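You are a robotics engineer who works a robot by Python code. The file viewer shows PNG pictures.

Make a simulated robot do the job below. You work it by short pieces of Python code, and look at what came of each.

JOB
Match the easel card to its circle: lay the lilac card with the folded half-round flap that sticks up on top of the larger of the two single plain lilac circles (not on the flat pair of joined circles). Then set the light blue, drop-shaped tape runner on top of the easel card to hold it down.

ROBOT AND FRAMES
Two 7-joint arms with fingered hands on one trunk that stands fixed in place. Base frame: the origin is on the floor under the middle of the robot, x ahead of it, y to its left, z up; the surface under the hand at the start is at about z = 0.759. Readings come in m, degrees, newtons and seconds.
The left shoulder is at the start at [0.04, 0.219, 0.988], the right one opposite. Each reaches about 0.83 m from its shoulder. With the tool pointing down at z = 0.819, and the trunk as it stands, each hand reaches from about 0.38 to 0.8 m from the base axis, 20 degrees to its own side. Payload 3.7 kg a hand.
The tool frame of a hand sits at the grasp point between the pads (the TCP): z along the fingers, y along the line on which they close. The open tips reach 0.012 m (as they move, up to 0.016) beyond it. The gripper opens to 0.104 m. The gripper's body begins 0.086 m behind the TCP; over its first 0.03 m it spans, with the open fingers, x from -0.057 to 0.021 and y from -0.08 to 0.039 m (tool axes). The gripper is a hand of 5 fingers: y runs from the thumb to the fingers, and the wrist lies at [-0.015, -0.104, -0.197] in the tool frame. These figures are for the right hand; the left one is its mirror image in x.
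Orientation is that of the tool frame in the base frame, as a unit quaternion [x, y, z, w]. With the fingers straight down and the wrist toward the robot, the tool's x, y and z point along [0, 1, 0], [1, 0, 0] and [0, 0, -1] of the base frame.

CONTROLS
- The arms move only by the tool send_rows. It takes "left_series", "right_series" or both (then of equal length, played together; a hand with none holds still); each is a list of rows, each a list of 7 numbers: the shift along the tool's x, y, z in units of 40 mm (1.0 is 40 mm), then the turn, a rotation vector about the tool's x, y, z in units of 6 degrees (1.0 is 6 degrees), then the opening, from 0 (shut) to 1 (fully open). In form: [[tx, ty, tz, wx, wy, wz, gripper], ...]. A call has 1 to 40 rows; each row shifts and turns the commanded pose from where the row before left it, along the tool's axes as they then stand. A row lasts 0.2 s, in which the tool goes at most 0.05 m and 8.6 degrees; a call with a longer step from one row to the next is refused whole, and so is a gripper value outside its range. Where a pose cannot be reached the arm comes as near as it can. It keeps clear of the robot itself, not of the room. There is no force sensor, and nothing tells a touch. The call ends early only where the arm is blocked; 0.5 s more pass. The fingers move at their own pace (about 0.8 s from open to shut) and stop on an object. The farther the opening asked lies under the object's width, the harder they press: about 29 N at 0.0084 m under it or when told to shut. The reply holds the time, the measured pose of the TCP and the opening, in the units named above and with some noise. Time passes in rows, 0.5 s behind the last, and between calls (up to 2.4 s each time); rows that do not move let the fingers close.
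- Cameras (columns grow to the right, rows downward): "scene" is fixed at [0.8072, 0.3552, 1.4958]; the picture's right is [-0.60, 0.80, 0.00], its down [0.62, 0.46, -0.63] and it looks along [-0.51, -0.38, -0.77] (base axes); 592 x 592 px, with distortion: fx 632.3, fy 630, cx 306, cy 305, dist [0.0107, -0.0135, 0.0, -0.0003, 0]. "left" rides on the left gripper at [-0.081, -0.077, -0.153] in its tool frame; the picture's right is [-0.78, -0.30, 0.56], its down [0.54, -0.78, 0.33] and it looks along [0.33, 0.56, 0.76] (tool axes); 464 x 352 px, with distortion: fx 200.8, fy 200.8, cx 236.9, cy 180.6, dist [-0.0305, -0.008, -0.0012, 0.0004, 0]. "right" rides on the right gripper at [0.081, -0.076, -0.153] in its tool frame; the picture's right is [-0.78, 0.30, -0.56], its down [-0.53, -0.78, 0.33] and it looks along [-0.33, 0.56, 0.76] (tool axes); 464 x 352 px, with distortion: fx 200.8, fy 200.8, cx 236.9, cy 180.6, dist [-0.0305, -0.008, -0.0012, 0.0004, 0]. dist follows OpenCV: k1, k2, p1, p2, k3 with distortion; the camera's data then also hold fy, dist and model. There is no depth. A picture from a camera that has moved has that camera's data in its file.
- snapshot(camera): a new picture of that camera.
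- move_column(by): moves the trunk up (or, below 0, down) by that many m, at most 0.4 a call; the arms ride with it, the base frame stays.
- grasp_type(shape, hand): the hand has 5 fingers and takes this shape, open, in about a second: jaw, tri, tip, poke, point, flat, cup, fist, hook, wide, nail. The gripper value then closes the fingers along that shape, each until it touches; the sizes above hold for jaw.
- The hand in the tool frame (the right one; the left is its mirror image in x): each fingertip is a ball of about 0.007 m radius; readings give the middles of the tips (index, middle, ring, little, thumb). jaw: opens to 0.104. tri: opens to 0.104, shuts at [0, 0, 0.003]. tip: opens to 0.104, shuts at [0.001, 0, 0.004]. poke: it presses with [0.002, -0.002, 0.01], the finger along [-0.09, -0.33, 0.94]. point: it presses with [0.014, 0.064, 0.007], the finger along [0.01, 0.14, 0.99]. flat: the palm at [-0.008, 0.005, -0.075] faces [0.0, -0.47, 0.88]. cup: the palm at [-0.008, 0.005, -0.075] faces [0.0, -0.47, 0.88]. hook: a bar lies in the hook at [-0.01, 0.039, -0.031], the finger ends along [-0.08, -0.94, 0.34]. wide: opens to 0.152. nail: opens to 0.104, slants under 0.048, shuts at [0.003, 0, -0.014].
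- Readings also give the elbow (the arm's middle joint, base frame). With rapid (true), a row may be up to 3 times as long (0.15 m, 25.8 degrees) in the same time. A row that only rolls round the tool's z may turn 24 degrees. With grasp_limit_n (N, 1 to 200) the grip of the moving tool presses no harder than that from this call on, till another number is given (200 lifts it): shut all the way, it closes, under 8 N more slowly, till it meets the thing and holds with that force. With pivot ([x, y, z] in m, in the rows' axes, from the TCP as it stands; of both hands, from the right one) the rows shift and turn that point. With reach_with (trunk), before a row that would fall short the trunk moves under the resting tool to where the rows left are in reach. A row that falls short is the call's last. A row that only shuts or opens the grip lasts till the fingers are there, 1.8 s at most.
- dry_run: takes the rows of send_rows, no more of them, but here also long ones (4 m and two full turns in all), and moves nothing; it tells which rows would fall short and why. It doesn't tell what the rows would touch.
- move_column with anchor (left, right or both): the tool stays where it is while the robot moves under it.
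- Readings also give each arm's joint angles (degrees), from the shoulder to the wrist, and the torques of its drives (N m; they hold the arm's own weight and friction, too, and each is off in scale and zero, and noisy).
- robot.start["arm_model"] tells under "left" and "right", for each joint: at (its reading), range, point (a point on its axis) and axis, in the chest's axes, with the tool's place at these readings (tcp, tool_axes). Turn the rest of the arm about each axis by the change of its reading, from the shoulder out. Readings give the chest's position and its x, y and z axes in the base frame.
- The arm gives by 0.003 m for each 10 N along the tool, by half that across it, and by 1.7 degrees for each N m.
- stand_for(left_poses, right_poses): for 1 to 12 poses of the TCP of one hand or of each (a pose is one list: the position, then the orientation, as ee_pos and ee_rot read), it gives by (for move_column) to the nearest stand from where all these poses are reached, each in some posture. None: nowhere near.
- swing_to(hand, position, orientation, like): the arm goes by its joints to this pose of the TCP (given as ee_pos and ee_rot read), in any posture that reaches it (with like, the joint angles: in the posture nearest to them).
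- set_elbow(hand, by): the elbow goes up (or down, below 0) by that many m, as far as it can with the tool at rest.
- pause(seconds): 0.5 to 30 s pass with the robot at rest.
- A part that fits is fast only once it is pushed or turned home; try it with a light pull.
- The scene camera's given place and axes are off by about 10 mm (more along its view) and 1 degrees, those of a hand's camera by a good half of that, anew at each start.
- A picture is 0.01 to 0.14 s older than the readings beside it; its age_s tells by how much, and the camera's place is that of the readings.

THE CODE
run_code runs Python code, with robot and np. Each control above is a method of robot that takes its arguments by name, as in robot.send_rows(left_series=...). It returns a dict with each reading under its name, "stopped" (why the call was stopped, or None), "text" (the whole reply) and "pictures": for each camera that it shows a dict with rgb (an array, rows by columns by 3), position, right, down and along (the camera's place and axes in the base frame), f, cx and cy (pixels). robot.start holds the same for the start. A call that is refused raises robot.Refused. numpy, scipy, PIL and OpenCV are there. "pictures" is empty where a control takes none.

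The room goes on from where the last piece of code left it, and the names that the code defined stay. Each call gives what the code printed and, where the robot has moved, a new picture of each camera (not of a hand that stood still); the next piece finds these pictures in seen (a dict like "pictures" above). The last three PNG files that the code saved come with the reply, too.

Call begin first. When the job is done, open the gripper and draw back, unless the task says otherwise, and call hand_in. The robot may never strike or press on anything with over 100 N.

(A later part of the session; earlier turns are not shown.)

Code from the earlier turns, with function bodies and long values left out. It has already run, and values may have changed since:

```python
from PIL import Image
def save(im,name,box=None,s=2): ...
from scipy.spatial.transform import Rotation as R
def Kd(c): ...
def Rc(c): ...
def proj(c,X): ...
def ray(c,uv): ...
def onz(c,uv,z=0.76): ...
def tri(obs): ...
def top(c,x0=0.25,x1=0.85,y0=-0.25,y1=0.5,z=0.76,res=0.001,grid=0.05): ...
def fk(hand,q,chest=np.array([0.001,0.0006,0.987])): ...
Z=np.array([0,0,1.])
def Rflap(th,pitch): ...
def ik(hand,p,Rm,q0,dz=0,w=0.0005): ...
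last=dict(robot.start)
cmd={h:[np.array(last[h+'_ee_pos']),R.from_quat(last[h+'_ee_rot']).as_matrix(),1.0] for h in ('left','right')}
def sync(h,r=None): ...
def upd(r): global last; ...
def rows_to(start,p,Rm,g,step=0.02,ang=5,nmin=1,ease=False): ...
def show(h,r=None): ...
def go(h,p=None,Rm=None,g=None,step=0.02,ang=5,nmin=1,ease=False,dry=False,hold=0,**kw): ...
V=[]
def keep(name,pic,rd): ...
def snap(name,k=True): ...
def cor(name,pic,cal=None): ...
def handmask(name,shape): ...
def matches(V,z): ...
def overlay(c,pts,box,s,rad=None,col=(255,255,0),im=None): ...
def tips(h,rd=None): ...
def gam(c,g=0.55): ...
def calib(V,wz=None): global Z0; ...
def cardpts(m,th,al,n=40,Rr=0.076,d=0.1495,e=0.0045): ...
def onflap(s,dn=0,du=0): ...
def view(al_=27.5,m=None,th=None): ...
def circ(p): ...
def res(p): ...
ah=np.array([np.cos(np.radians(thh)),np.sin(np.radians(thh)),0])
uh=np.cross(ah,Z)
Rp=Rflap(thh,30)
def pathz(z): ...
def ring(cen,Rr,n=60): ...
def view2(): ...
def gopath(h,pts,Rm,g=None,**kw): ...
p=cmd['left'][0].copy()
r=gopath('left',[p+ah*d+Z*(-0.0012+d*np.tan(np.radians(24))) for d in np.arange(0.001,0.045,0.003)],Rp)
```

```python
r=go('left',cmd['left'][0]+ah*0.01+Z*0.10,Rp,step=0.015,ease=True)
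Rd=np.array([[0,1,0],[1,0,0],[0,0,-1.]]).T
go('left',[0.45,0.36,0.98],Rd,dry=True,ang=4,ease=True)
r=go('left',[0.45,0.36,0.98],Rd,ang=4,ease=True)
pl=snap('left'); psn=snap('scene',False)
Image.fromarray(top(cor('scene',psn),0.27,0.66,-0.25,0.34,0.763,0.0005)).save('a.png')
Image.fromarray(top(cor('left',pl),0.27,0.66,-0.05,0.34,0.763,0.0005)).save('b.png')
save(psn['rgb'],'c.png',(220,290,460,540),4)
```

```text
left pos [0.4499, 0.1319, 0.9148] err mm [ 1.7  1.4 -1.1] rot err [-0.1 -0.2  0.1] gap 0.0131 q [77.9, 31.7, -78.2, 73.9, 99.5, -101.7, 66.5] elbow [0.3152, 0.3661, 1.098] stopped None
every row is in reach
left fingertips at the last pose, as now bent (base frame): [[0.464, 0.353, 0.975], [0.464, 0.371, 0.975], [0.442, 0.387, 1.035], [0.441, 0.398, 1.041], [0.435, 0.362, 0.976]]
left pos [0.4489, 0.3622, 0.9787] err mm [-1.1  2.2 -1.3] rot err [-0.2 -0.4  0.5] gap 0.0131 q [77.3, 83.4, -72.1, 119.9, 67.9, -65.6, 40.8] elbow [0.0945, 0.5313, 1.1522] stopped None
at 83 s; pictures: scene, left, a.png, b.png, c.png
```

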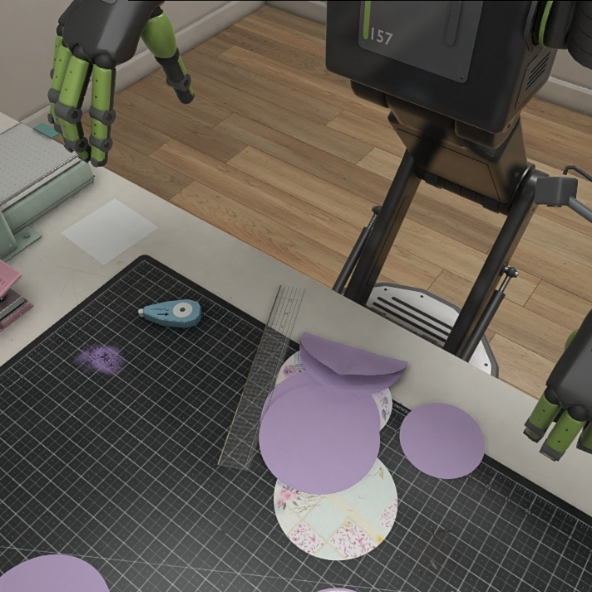

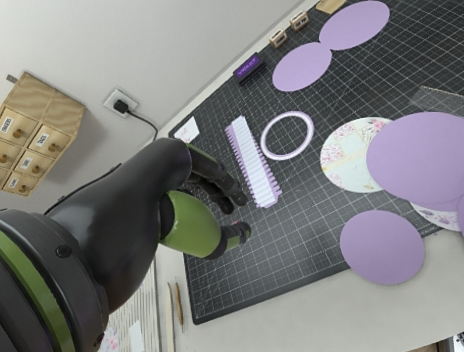

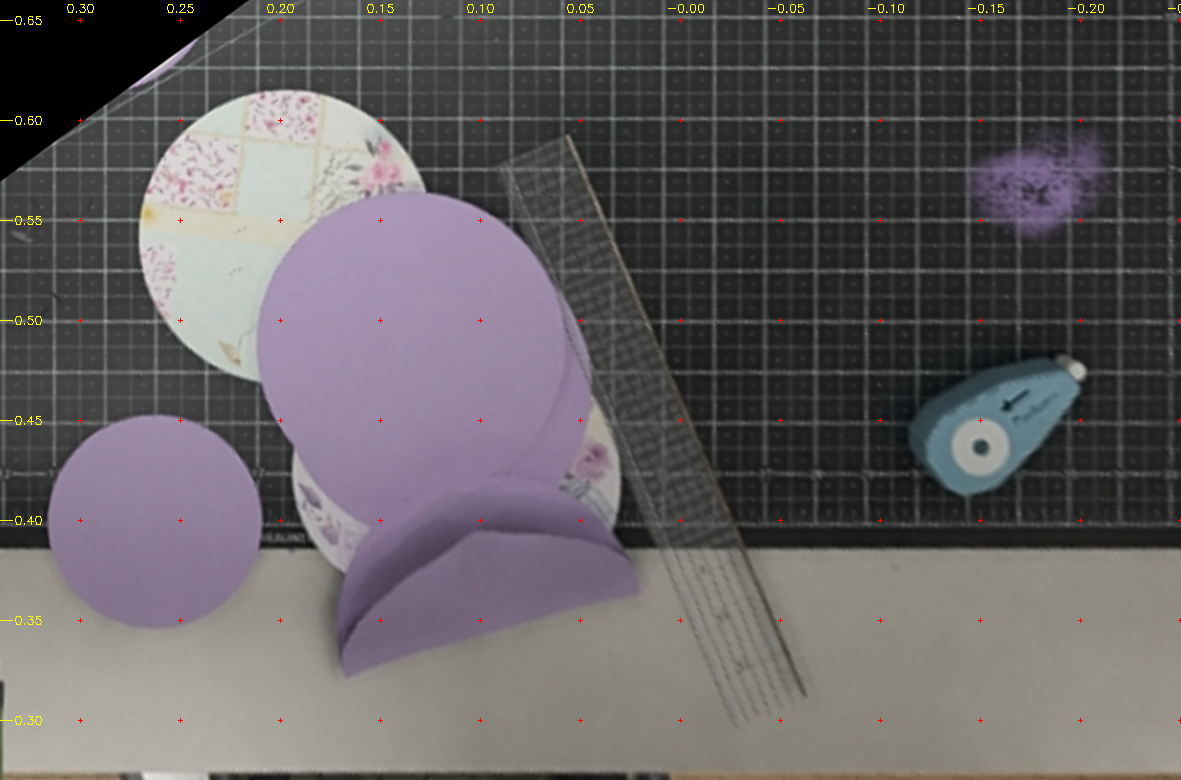

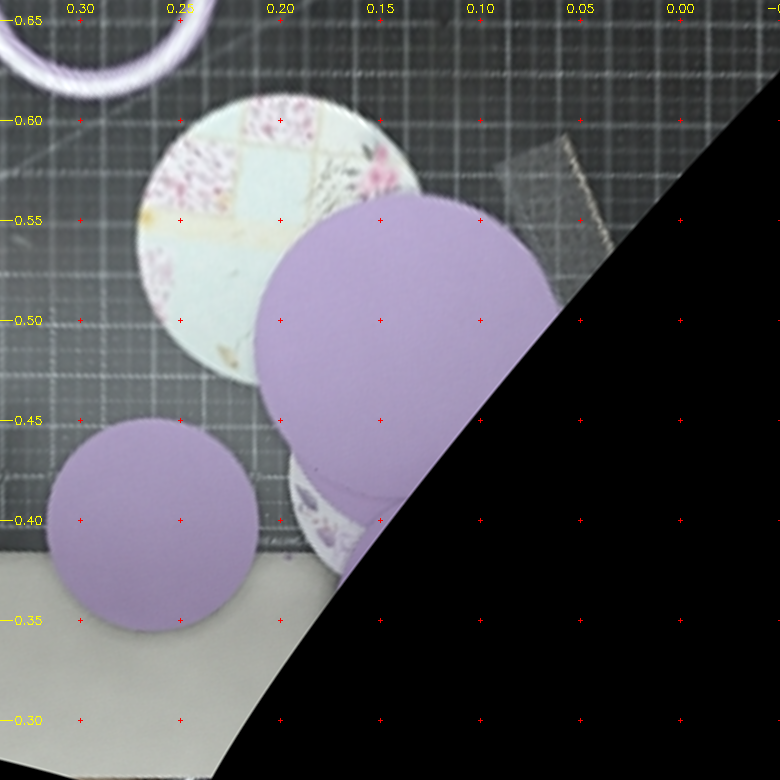

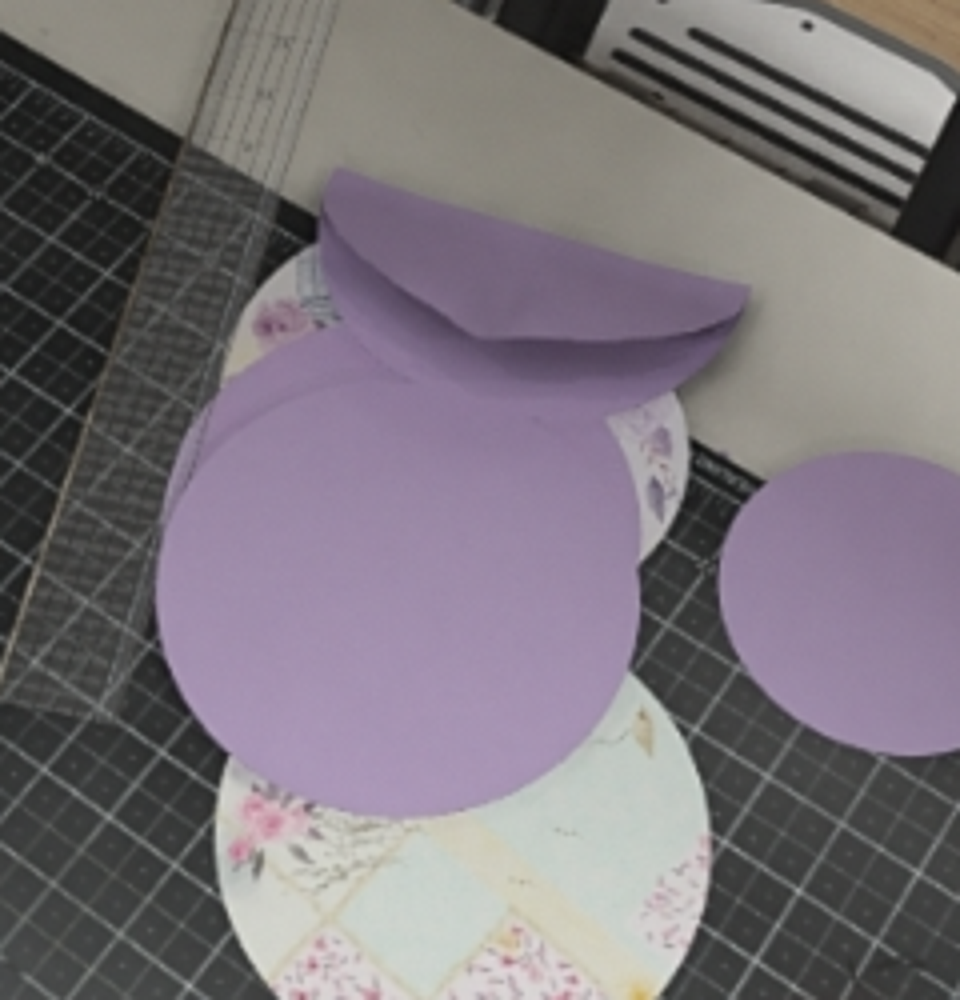

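```python
def Rdown(yaw): return R.from_euler('z',yaw,degrees=True).as_matrix()@Rd
upd(robot.pause(seconds=0.5)); sync('right'); pr0=snap('right')
go('right',[0.46,-0.19,0.92],Rdown(34),dry=True,ease=True)
r=go('right',[0.46,-0.19,0.92],Rdown(34),ease=True,ang=4,grasp_limit_n=12); upd(robot.pause(seconds=0.5)); pr1=snap('right')
save(gam(pr1,0.8)['rgb'],'a.png',(120,120,320,320),5)
save(gam(psn,0.8)['rgb'],'b.png',(125,280,215,345),10)
```

```text
every row is in reach
right fingertips at the last pose, as now bent (base frame): [[0.504, -0.154, 0.919], [0.514, -0.167, 0.918], [0.524, -0.182, 0.922], [0.53, -0.195, 0.941], [0.41, -0.224, 0.919]]
right pos [0.4605, -0.1922, 0.9231] err mm [ 0.5 -2.2  3.1] rot err [-0.1 -0.2 -0.2] gap 0.1038 q [75.2, 63.1, -79.6, 119.1, -112.7, 56.6, -153.8] elbow [0.197, -0.4942, 1.1176] stopped None
at 89 s; pictures: scene, right, a.png, b.png
```

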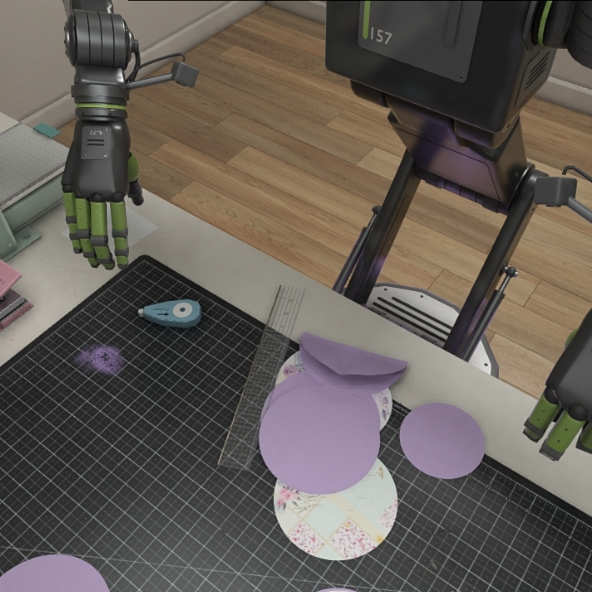

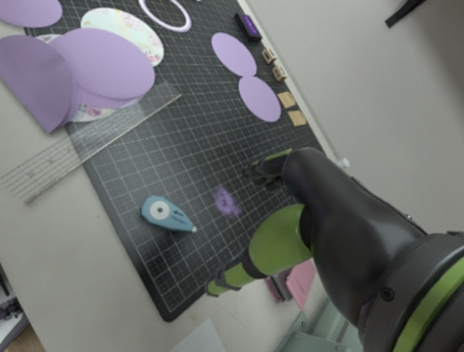

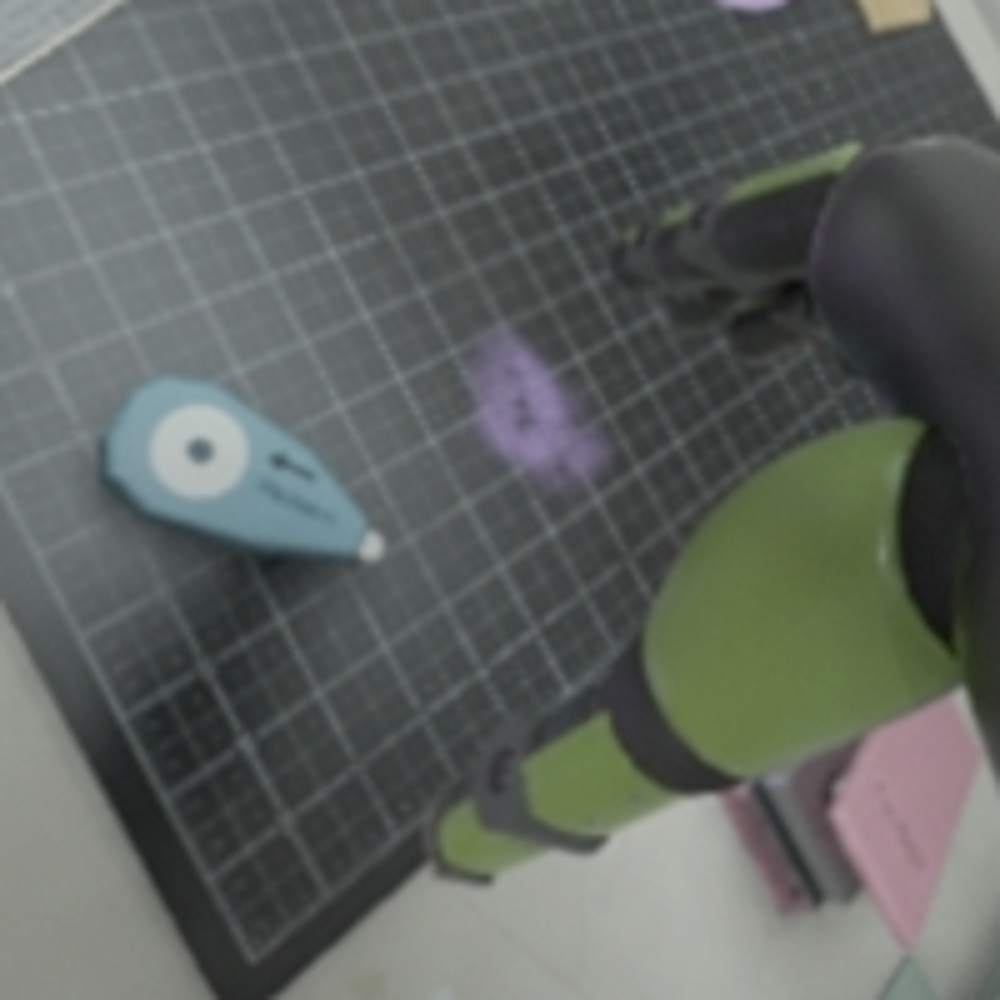

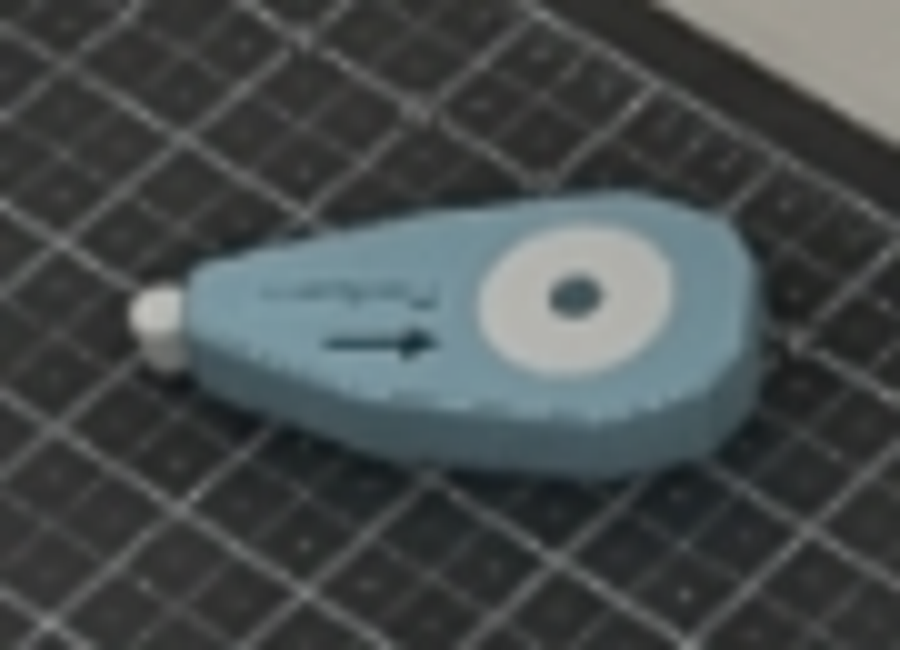

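```python
calib(V)
cr=cor('right',pr1); cs=cor('scene',psn)
hub,e=tri([(cr,(159.5,209.7)),(cs,(182.1,309.2))]); print(hub,e)
tip,e=tri([(cr,np.array([371,546])/5+119.5),(cs,np.array([155,308])/10+[124.5,279.5])]); print(tip,e)
print(np.degrees(np.arctan2(*(tip-hub)[[1,0]])),np.linalg.norm(tip-hub))
Image.fromarray(top(cs,0.39,0.52,-0.23,-0.08,hub[2],0.0002,0.02)).save('a.png')
Image.fromarray(top(cr,0.39,0.52,-0.23,-0.08,hub[2],0.0002,0.02)).save('b.png')
```

```text
3318 median res mm 0.14 Z0 0.7617 +- 0.0007 anchors [-0.1  0.5  0.2  0.6 -0.4  1.4  0.7 -1.1 -0.2 -0.5]
scene [-2.   4.7  6.8] [-0.6  -0.18 -0.54]
left [ 0.2  3.  -5.2] [-0.05  0.02  0.92]
right [ 1.5 -1.7 -6.7] [0.04 0.21 0.26]
[ 0.44616026 -0.13980791  0.77953777] [[-0.5, -0.1], [-0.5, -0.0]]
[ 0.48136781 -0.19041862  0.77531375] [[-0.1, -0.0], [-0.1, -0.0]]
-55.17543180701375 0.061796913384147854
at 89 s; pictures: a.png, b.png
```

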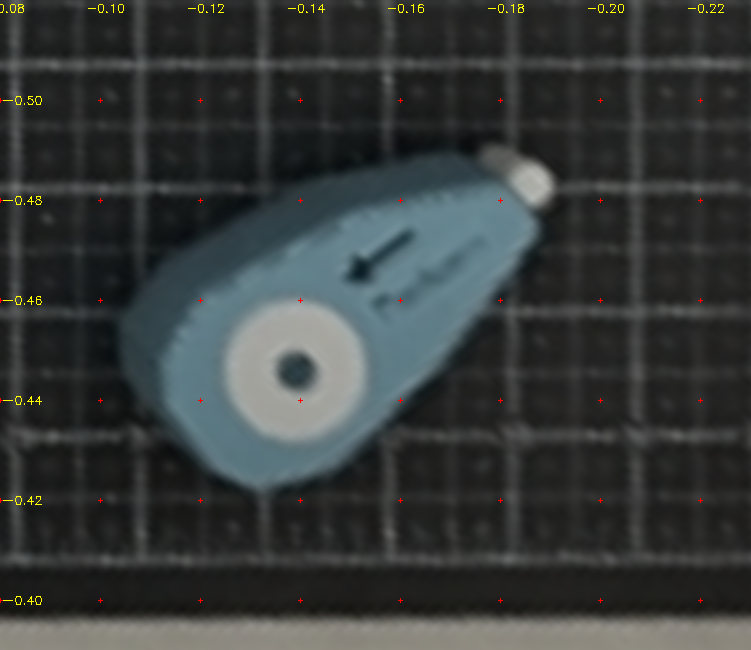

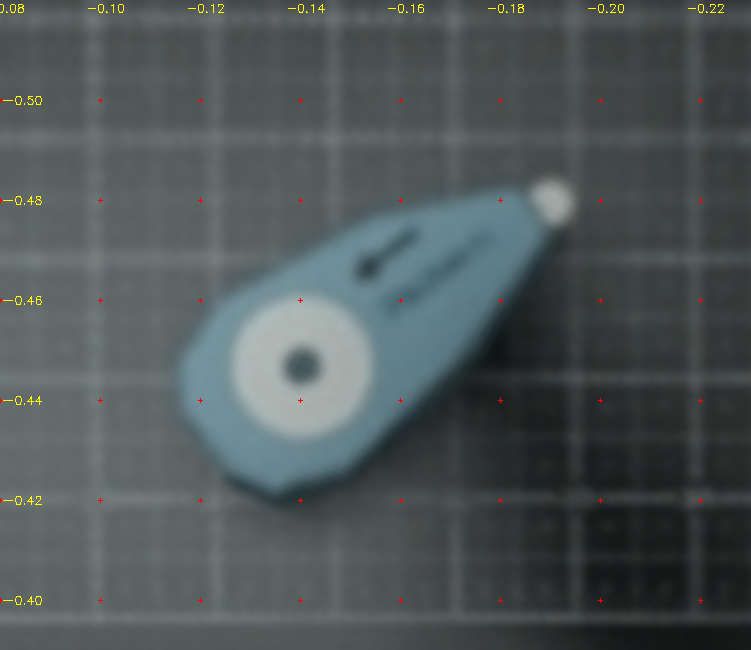

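```python
r=upd(robot.grasp_type(shape='tri',hand='right')); sync('right')
ax=np.array([np.cos(np.radians(-55.2)),np.sin(np.radians(-55.2)),0])
G=hub+0.007*ax; G[2]=0.776; Rr_=Rdown(34.8); print(G)
go('right',G,Rr_,dry=True)
r=go('right',G+[0,0,0.035],Rr_,g=0.66,step=0.012,ease=True); print(r['right_fingertips'])
def view3(box=(120,120,340,320),sbox=(80,220,240,360)):
    pr=snap('right',False); psn=snap('scene',False)
    for nm,pic,b,s,fn in (('right',pr,box,4.5,'a'),('scene',psn,sbox,6,'b')):
        c=cor(nm,pic); T=tips('right')[[0,1,4]]; im=overlay(gam(c,0.75),T,b,s,0.007,(255,0,0)); T2=T.copy(); T2[:,2]=0.772
        im=overlay(c,T2,b,s,0.007,(255,255,0),im); Image.fromarray(im).save(fn+'.png')
    return pr,psn
_=view3()
for q in ([0.485,0.128,0.78],[0.485,0.128,0.86]):
    print(ik('right',np.array(q),Rr_,np.array(last['right_joint angles']),0.165))
```

```text
[ 0.45015525 -0.14555595  0.776     ]
every row is in reach
right fingertips at the last pose, as now bent (base frame): [[0.491, -0.103, 0.771], [0.502, -0.118, 0.77], [0.456, -0.169, 0.824], [0.463, -0.18, 0.83], [0.4, -0.178, 0.772]]
right pos [0.4488, -0.1443, 0.8096] err mm [-1.4  1.3 -1.4] rot err [-0.   0.2  0. ] gap 0.07 q [61.5, 53.7, -84.6, 115.0, -134.2, 49.5, -143.1] elbow [0.2202, -0.4613, 1.06] stopped None
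[[0.0089, 0.0424, 0.0037], [-0.0084, 0.0411, 0.0035], [-0.0252, -0.0067, -0.0553], [-0.0366, -0.0083, -0.061], [-0.0002, -0.0426, 0.003]]
(array([  62.07213545,    4.24010853,  -86.83358871,   80.33469172,
       -144.96216476,   59.94873852, -130.29732208]), np.float64(2.969447792642563e-07), array([ 0.32115465, -0.22293584,  1.00490473]))
(array([  70.64936708,    5.37997874,  -84.21022626,   87.17774005,
       -137.09023754,   67.56454255, -129.52576435]), np.float64(3.198552945128408e-07), array([ 0.34017779, -0.22937683,  1.04943236]))
at 94 s; pictures: scene, right, a.png, b.png
```

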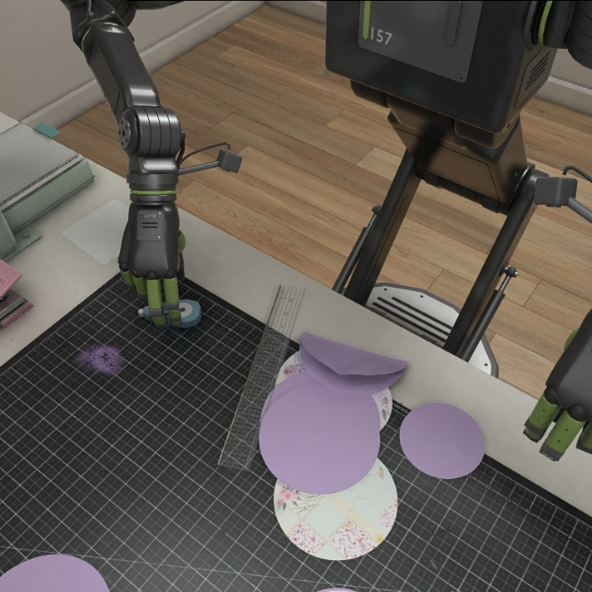

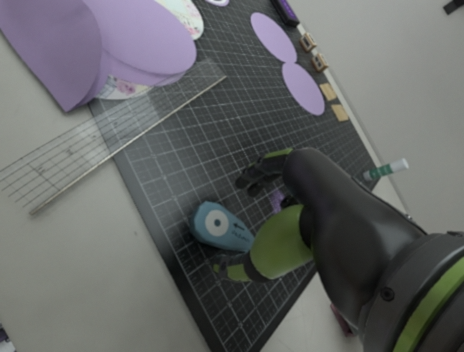

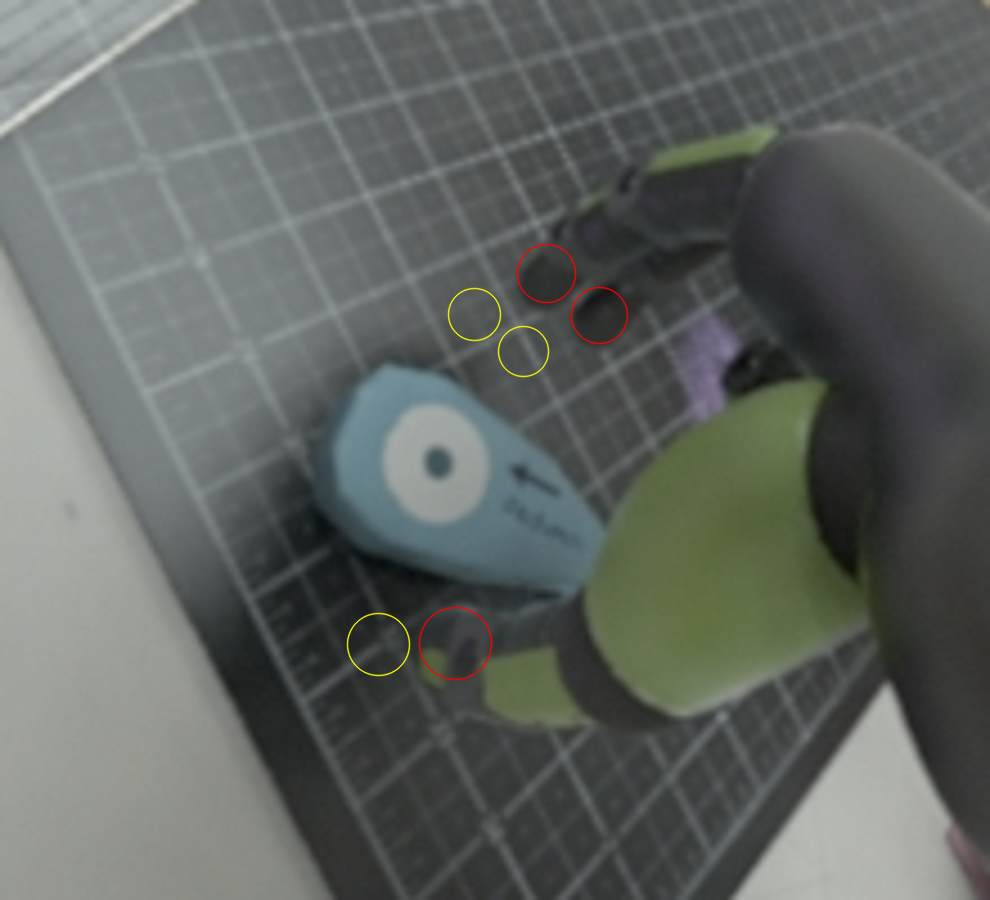

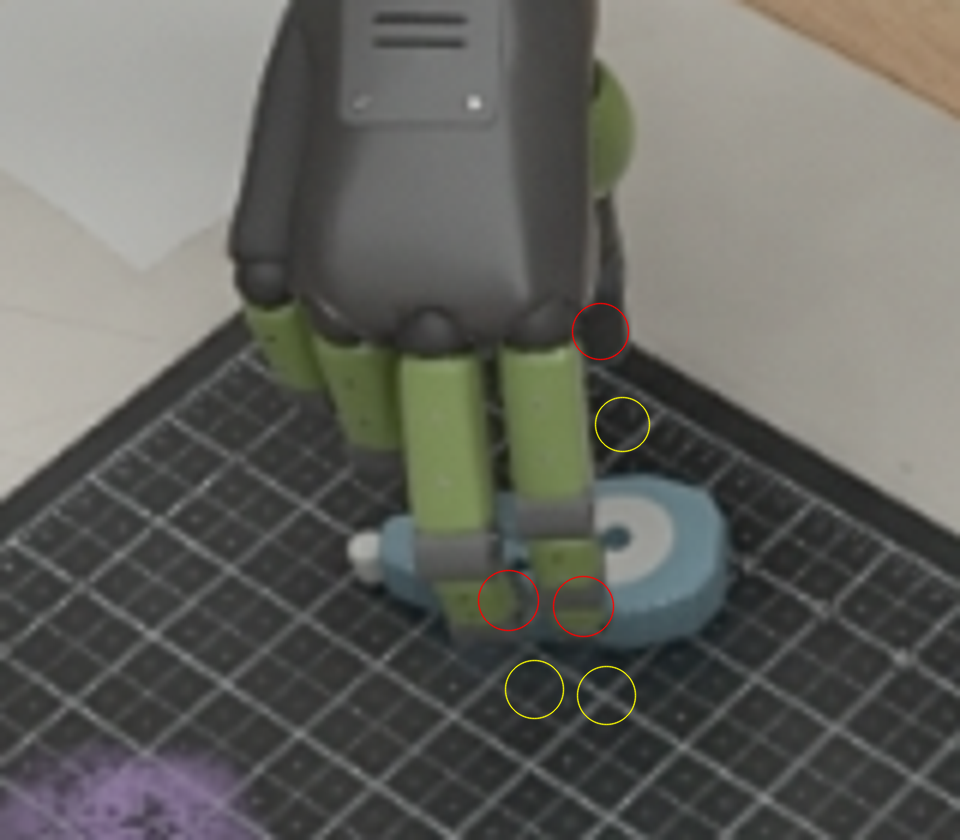

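```python
cmd['right'][0]=np.array(last['right_ee_pos'])
r=go('right',G+[0,0,0.0005],Rr_,step=0.006,ease=True); print(r['right_fingertips'],tips('right').round(4))
_=view3()
```

```text
right pos [0.4493, -0.1446, 0.7757] err mm [-0.9  1.  -0.8] rot err [-0.   0.2  0. ] gap 0.07 q [57.9, 52.3, -85.7, 111.3, -138.1, 45.8, -142.9] elbow [0.2163, -0.4556, 1.0485] stopped None
[[0.0089, 0.0424, 0.0037], [-0.0084, 0.0411, 0.0035], [-0.0252, -0.0067, -0.0553], [-0.0366, -0.0083, -0.061], [-0.0002, -0.0426, 0.003]] [[ 0.479  -0.1131  0.7719]
 [ 0.4878 -0.128   0.7721]
 [ 0.4583 -0.1691  0.831 ]
 [ 0.4635 -0.1793  0.8367]
 [ 0.4144 -0.1691  0.7728]]
at 96 s; pictures: scene, right, a.png, b.png
```

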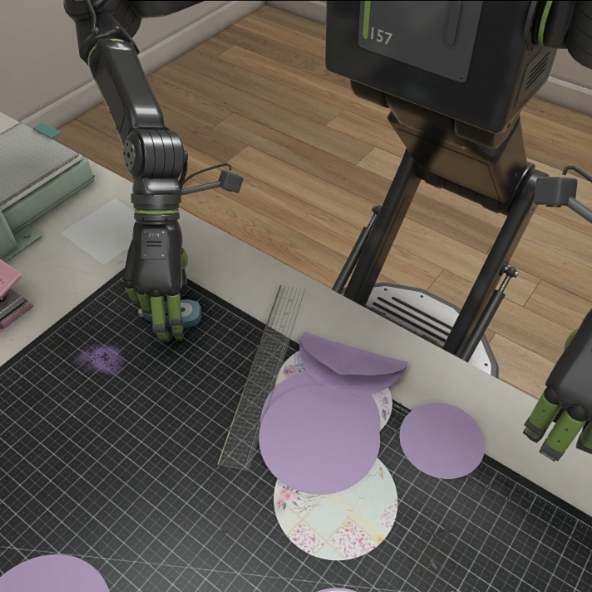

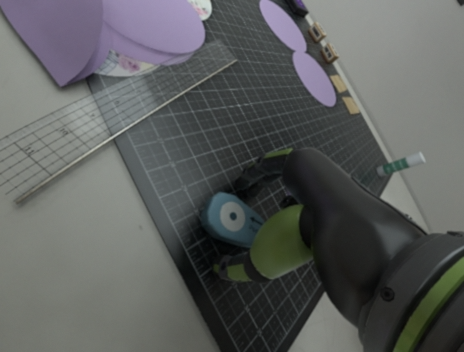

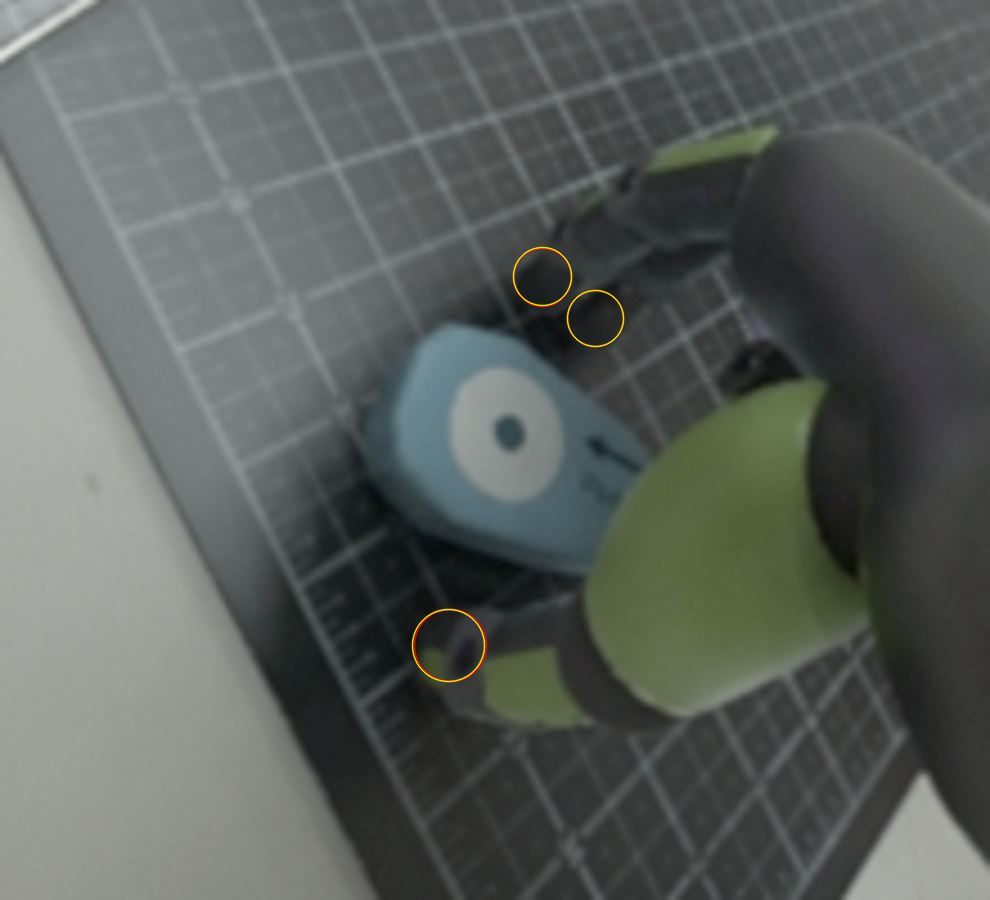

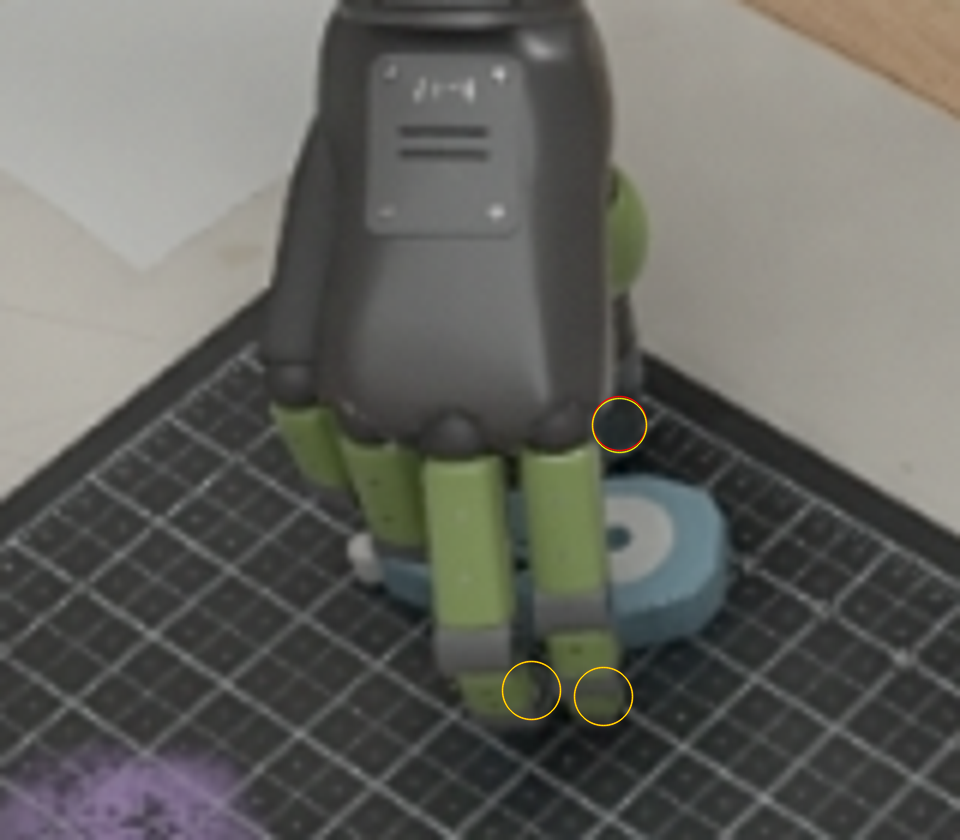

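```python
r=go('right',cmd['right'][0]-[0,0,0.001],Rr_)
r=go('right',g=0.5,hold=1,grasp_limit_n=7)
r=go('right',g=0.25,hold=3,grasp_limit_n=7); print(r['right_fingertips'])
zg=last['right_ee_pos'][2]; prg=snap('right',False)
r=go('right',cmd['right'][0]+[0,0,0.03],Rr_,step=0.006,ease=True); print(r['right_fingertips'])
pr,psn=view3()
Image.fromarray(((pr['rgb'].astype(float)+prg['rgb'])/2).astype(np.uint8)).crop((160,150,310,300)).resize((900,900),Image.BICUBIC).save('c.png')
```

```text
right pos [0.4495, -0.1457, 0.7764] err mm [-0.7 -0.1  0.9] rot err [-0.   0.2  0. ] gap 0.07 q [57.8, 52.3, -85.7, 111.2, -138.2, 45.7, -142.9] elbow [0.2199, -0.4545, 1.0444] stopped None
right pos [0.4495, -0.1457, 0.7764] err mm [-0.7 -0.1  0.9] rot err [-0.   0.2  0. ] gap 0.0511 q [57.8, 52.3, -85.7, 111.2, -138.2, 45.7, -142.9] elbow [0.2199, -0.4545, 1.0444] stopped None
right pos [0.4495, -0.1457, 0.7762] err mm [-0.7 -0.1  0.7] rot err [-0.   0.2  0. ] gap 0.0354 q [57.8, 52.3, -85.7, 111.2, -138.2, 45.6, -142.9] elbow [0.2199, -0.4545, 1.0444] stopped None
[[0.0099, 0.026, 0.004], [-0.008, 0.0243, 0.004], [-0.0239, -0.0069, -0.0622], [-0.0359, -0.0083, -0.0682], [-0.0006, -0.0259, 0.0034]]
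right pos [0.4501, -0.1464, 0.8066] err mm [-0.1 -0.8  1.1] rot err [-0.   0.2  0. ] gap 0.0354 q [61.0, 53.6, -84.5, 114.4, -134.4, 49.0, -143.5] elbow [0.2197, -0.4612, 1.0603] stopped None
[[0.0099, 0.026, 0.004], [-0.008, 0.0243, 0.004], [-0.0253, -0.0048, -0.065], [-0.0365, -0.0064, -0.0702], [-0.0006, -0.0259, 0.0034]]
at 101 s; pictures: scene, right, a.png, b.png, c.png
```

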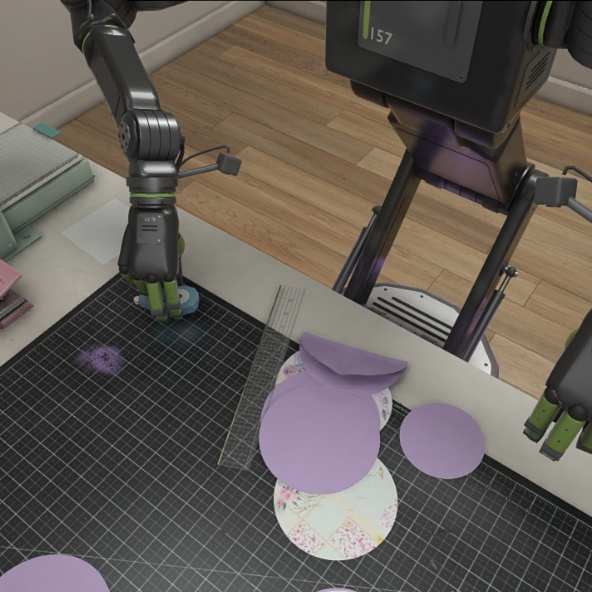

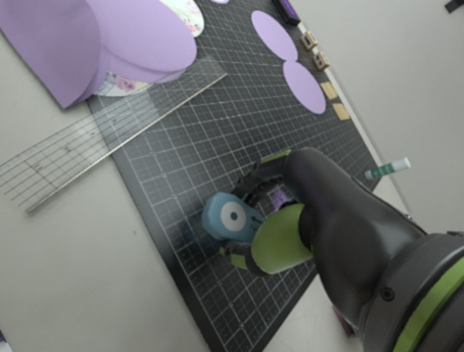

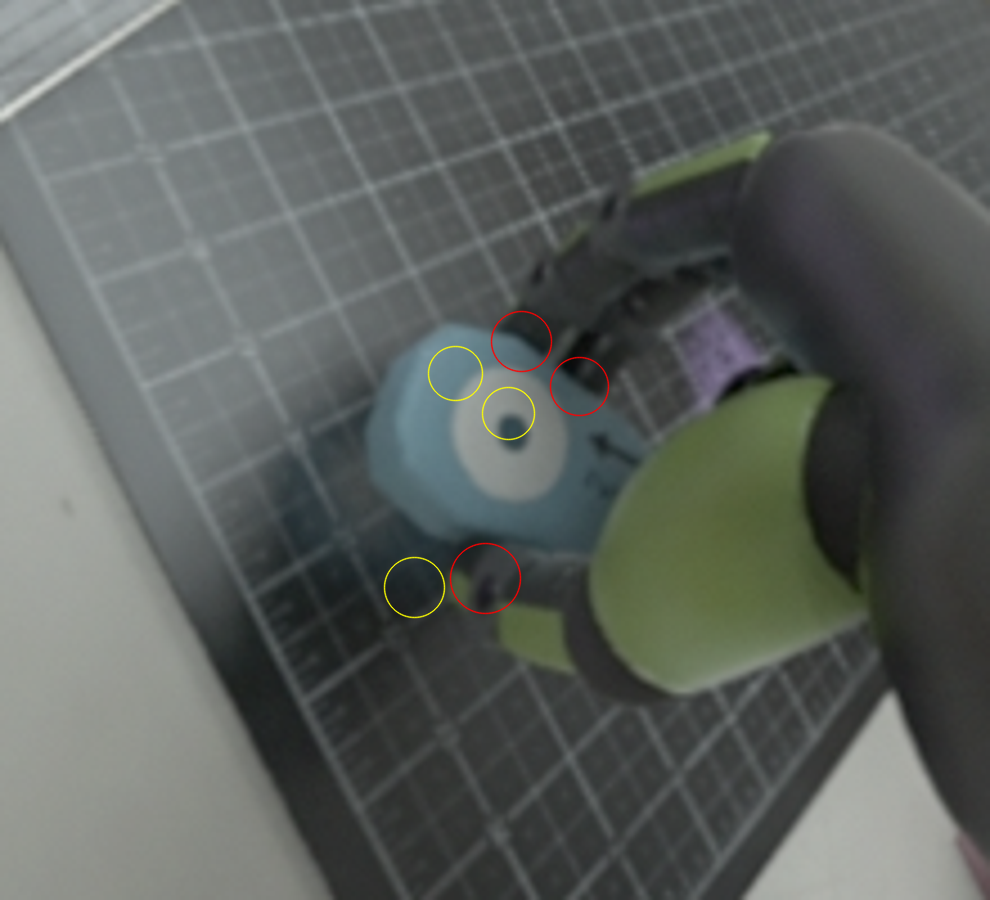

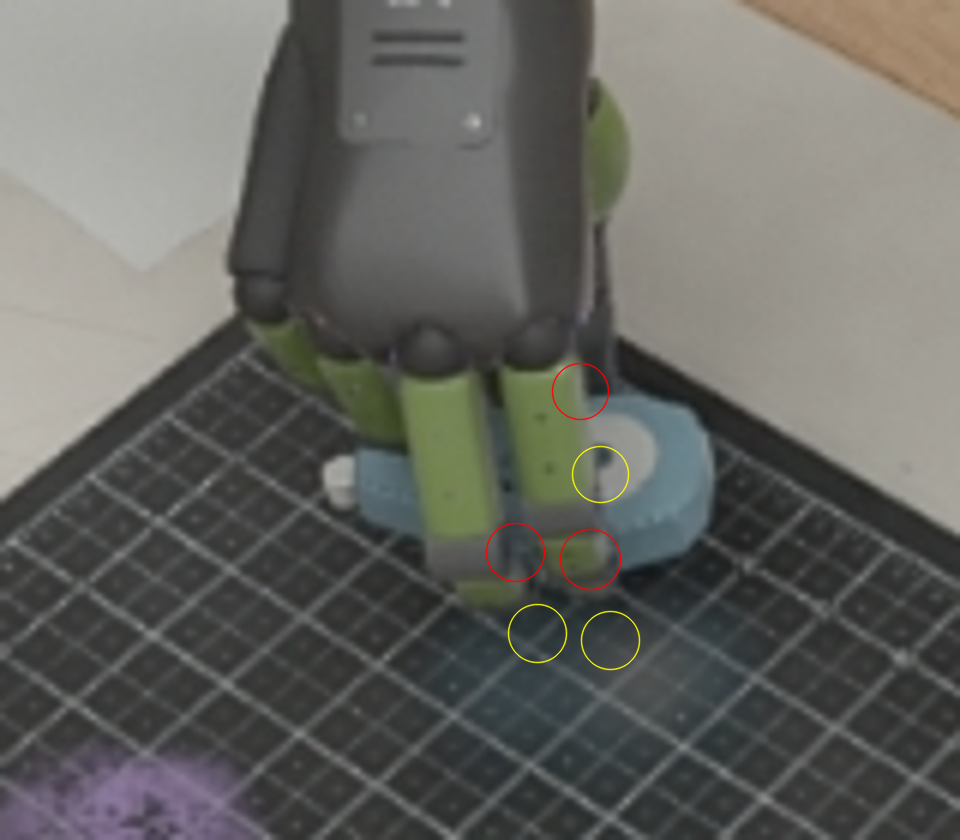

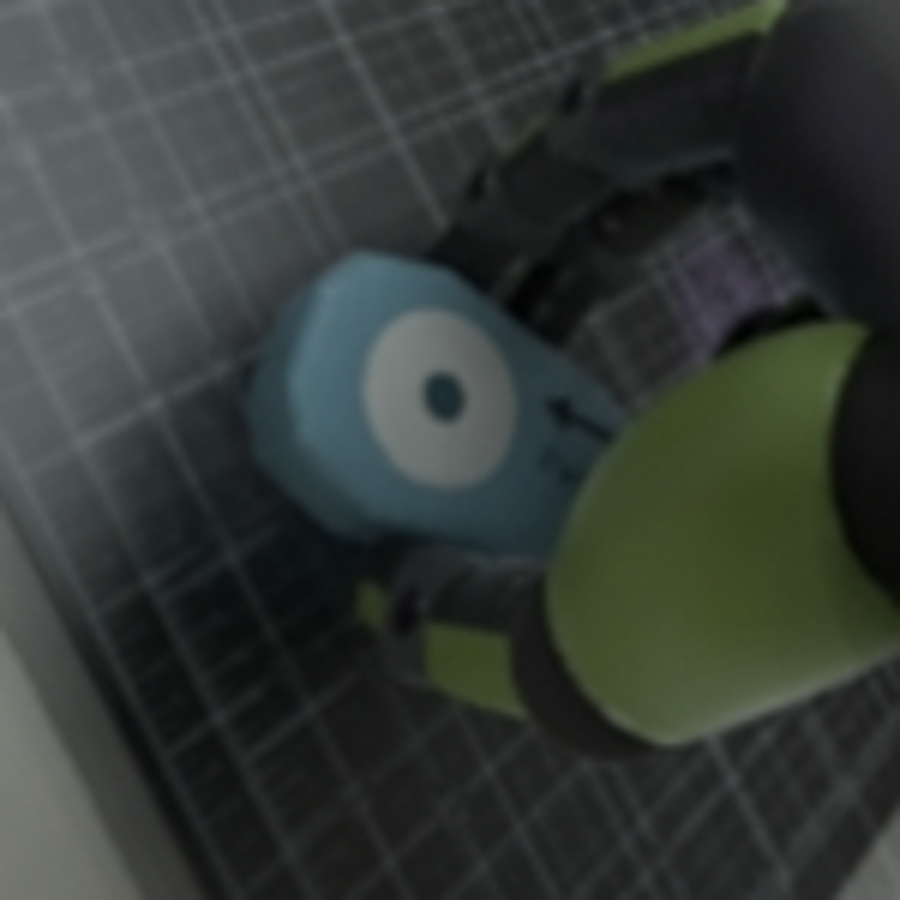

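```python
PL=np.array([0.482,0.133,zg])
r=go('right',cmd['right'][0]+[0,0,0.05],Rr_,step=0.015,ease=True)
go('right',[PL[0],PL[1],0.855],Rr_,dry=True)
r=go('right',[PL[0],PL[1],0.855],Rr_,step=0.02,ease=True)
cmd['right'][0]=np.array(last['right_ee_pos'])
r=go('right',[PL[0],PL[1],0.80],Rr_,step=0.008,ease=True)
pr,psn=view3(sbox=(230,300,430,510))
pl=snap('left',False); save(gam(pl,0.8)['rgb'],'c.png',(320,60,464,260),5)
```

```text
right pos [0.4496, -0.145, 0.8548] err mm [-0.6  0.6 -0.7] rot err [-0.   0.2  0. ] gap 0.036 q [66.4, 55.3, -82.1, 118.6, -127.7, 54.3, -144.7] elbow [0.2174, -0.469, 1.0782] stopped None
every row is in reach
right fingertips at the last pose, as now bent (base frame): [[0.497, 0.155, 0.853], [0.506, 0.139, 0.853], [0.492, 0.109, 0.921], [0.498, 0.099, 0.926], [0.459, 0.118, 0.853]]
right pos [0.481, 0.1348, 0.8566] err mm [-1.   1.8  1.6] rot err [ 0.  -0.2  0. ] gap 0.0364 q [71.0, 5.2, -85.7, 87.9, -137.7, 66.9, -127.5] elbow [0.3426, -0.229, 1.0527] stopped None
right pos [0.4819, 0.1325, 0.8009] err mm [-0.1 -0.5  0.9] rot err [ 0.2 -0.1  0. ] gap 0.0364 q [65.8, 4.8, -88.5, 83.6, -142.7, 61.4, -127.4] elbow [0.3327, -0.226, 1.0245] stopped None
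at 111 s; pictures: scene, right, a.png, b.png, c.png
```

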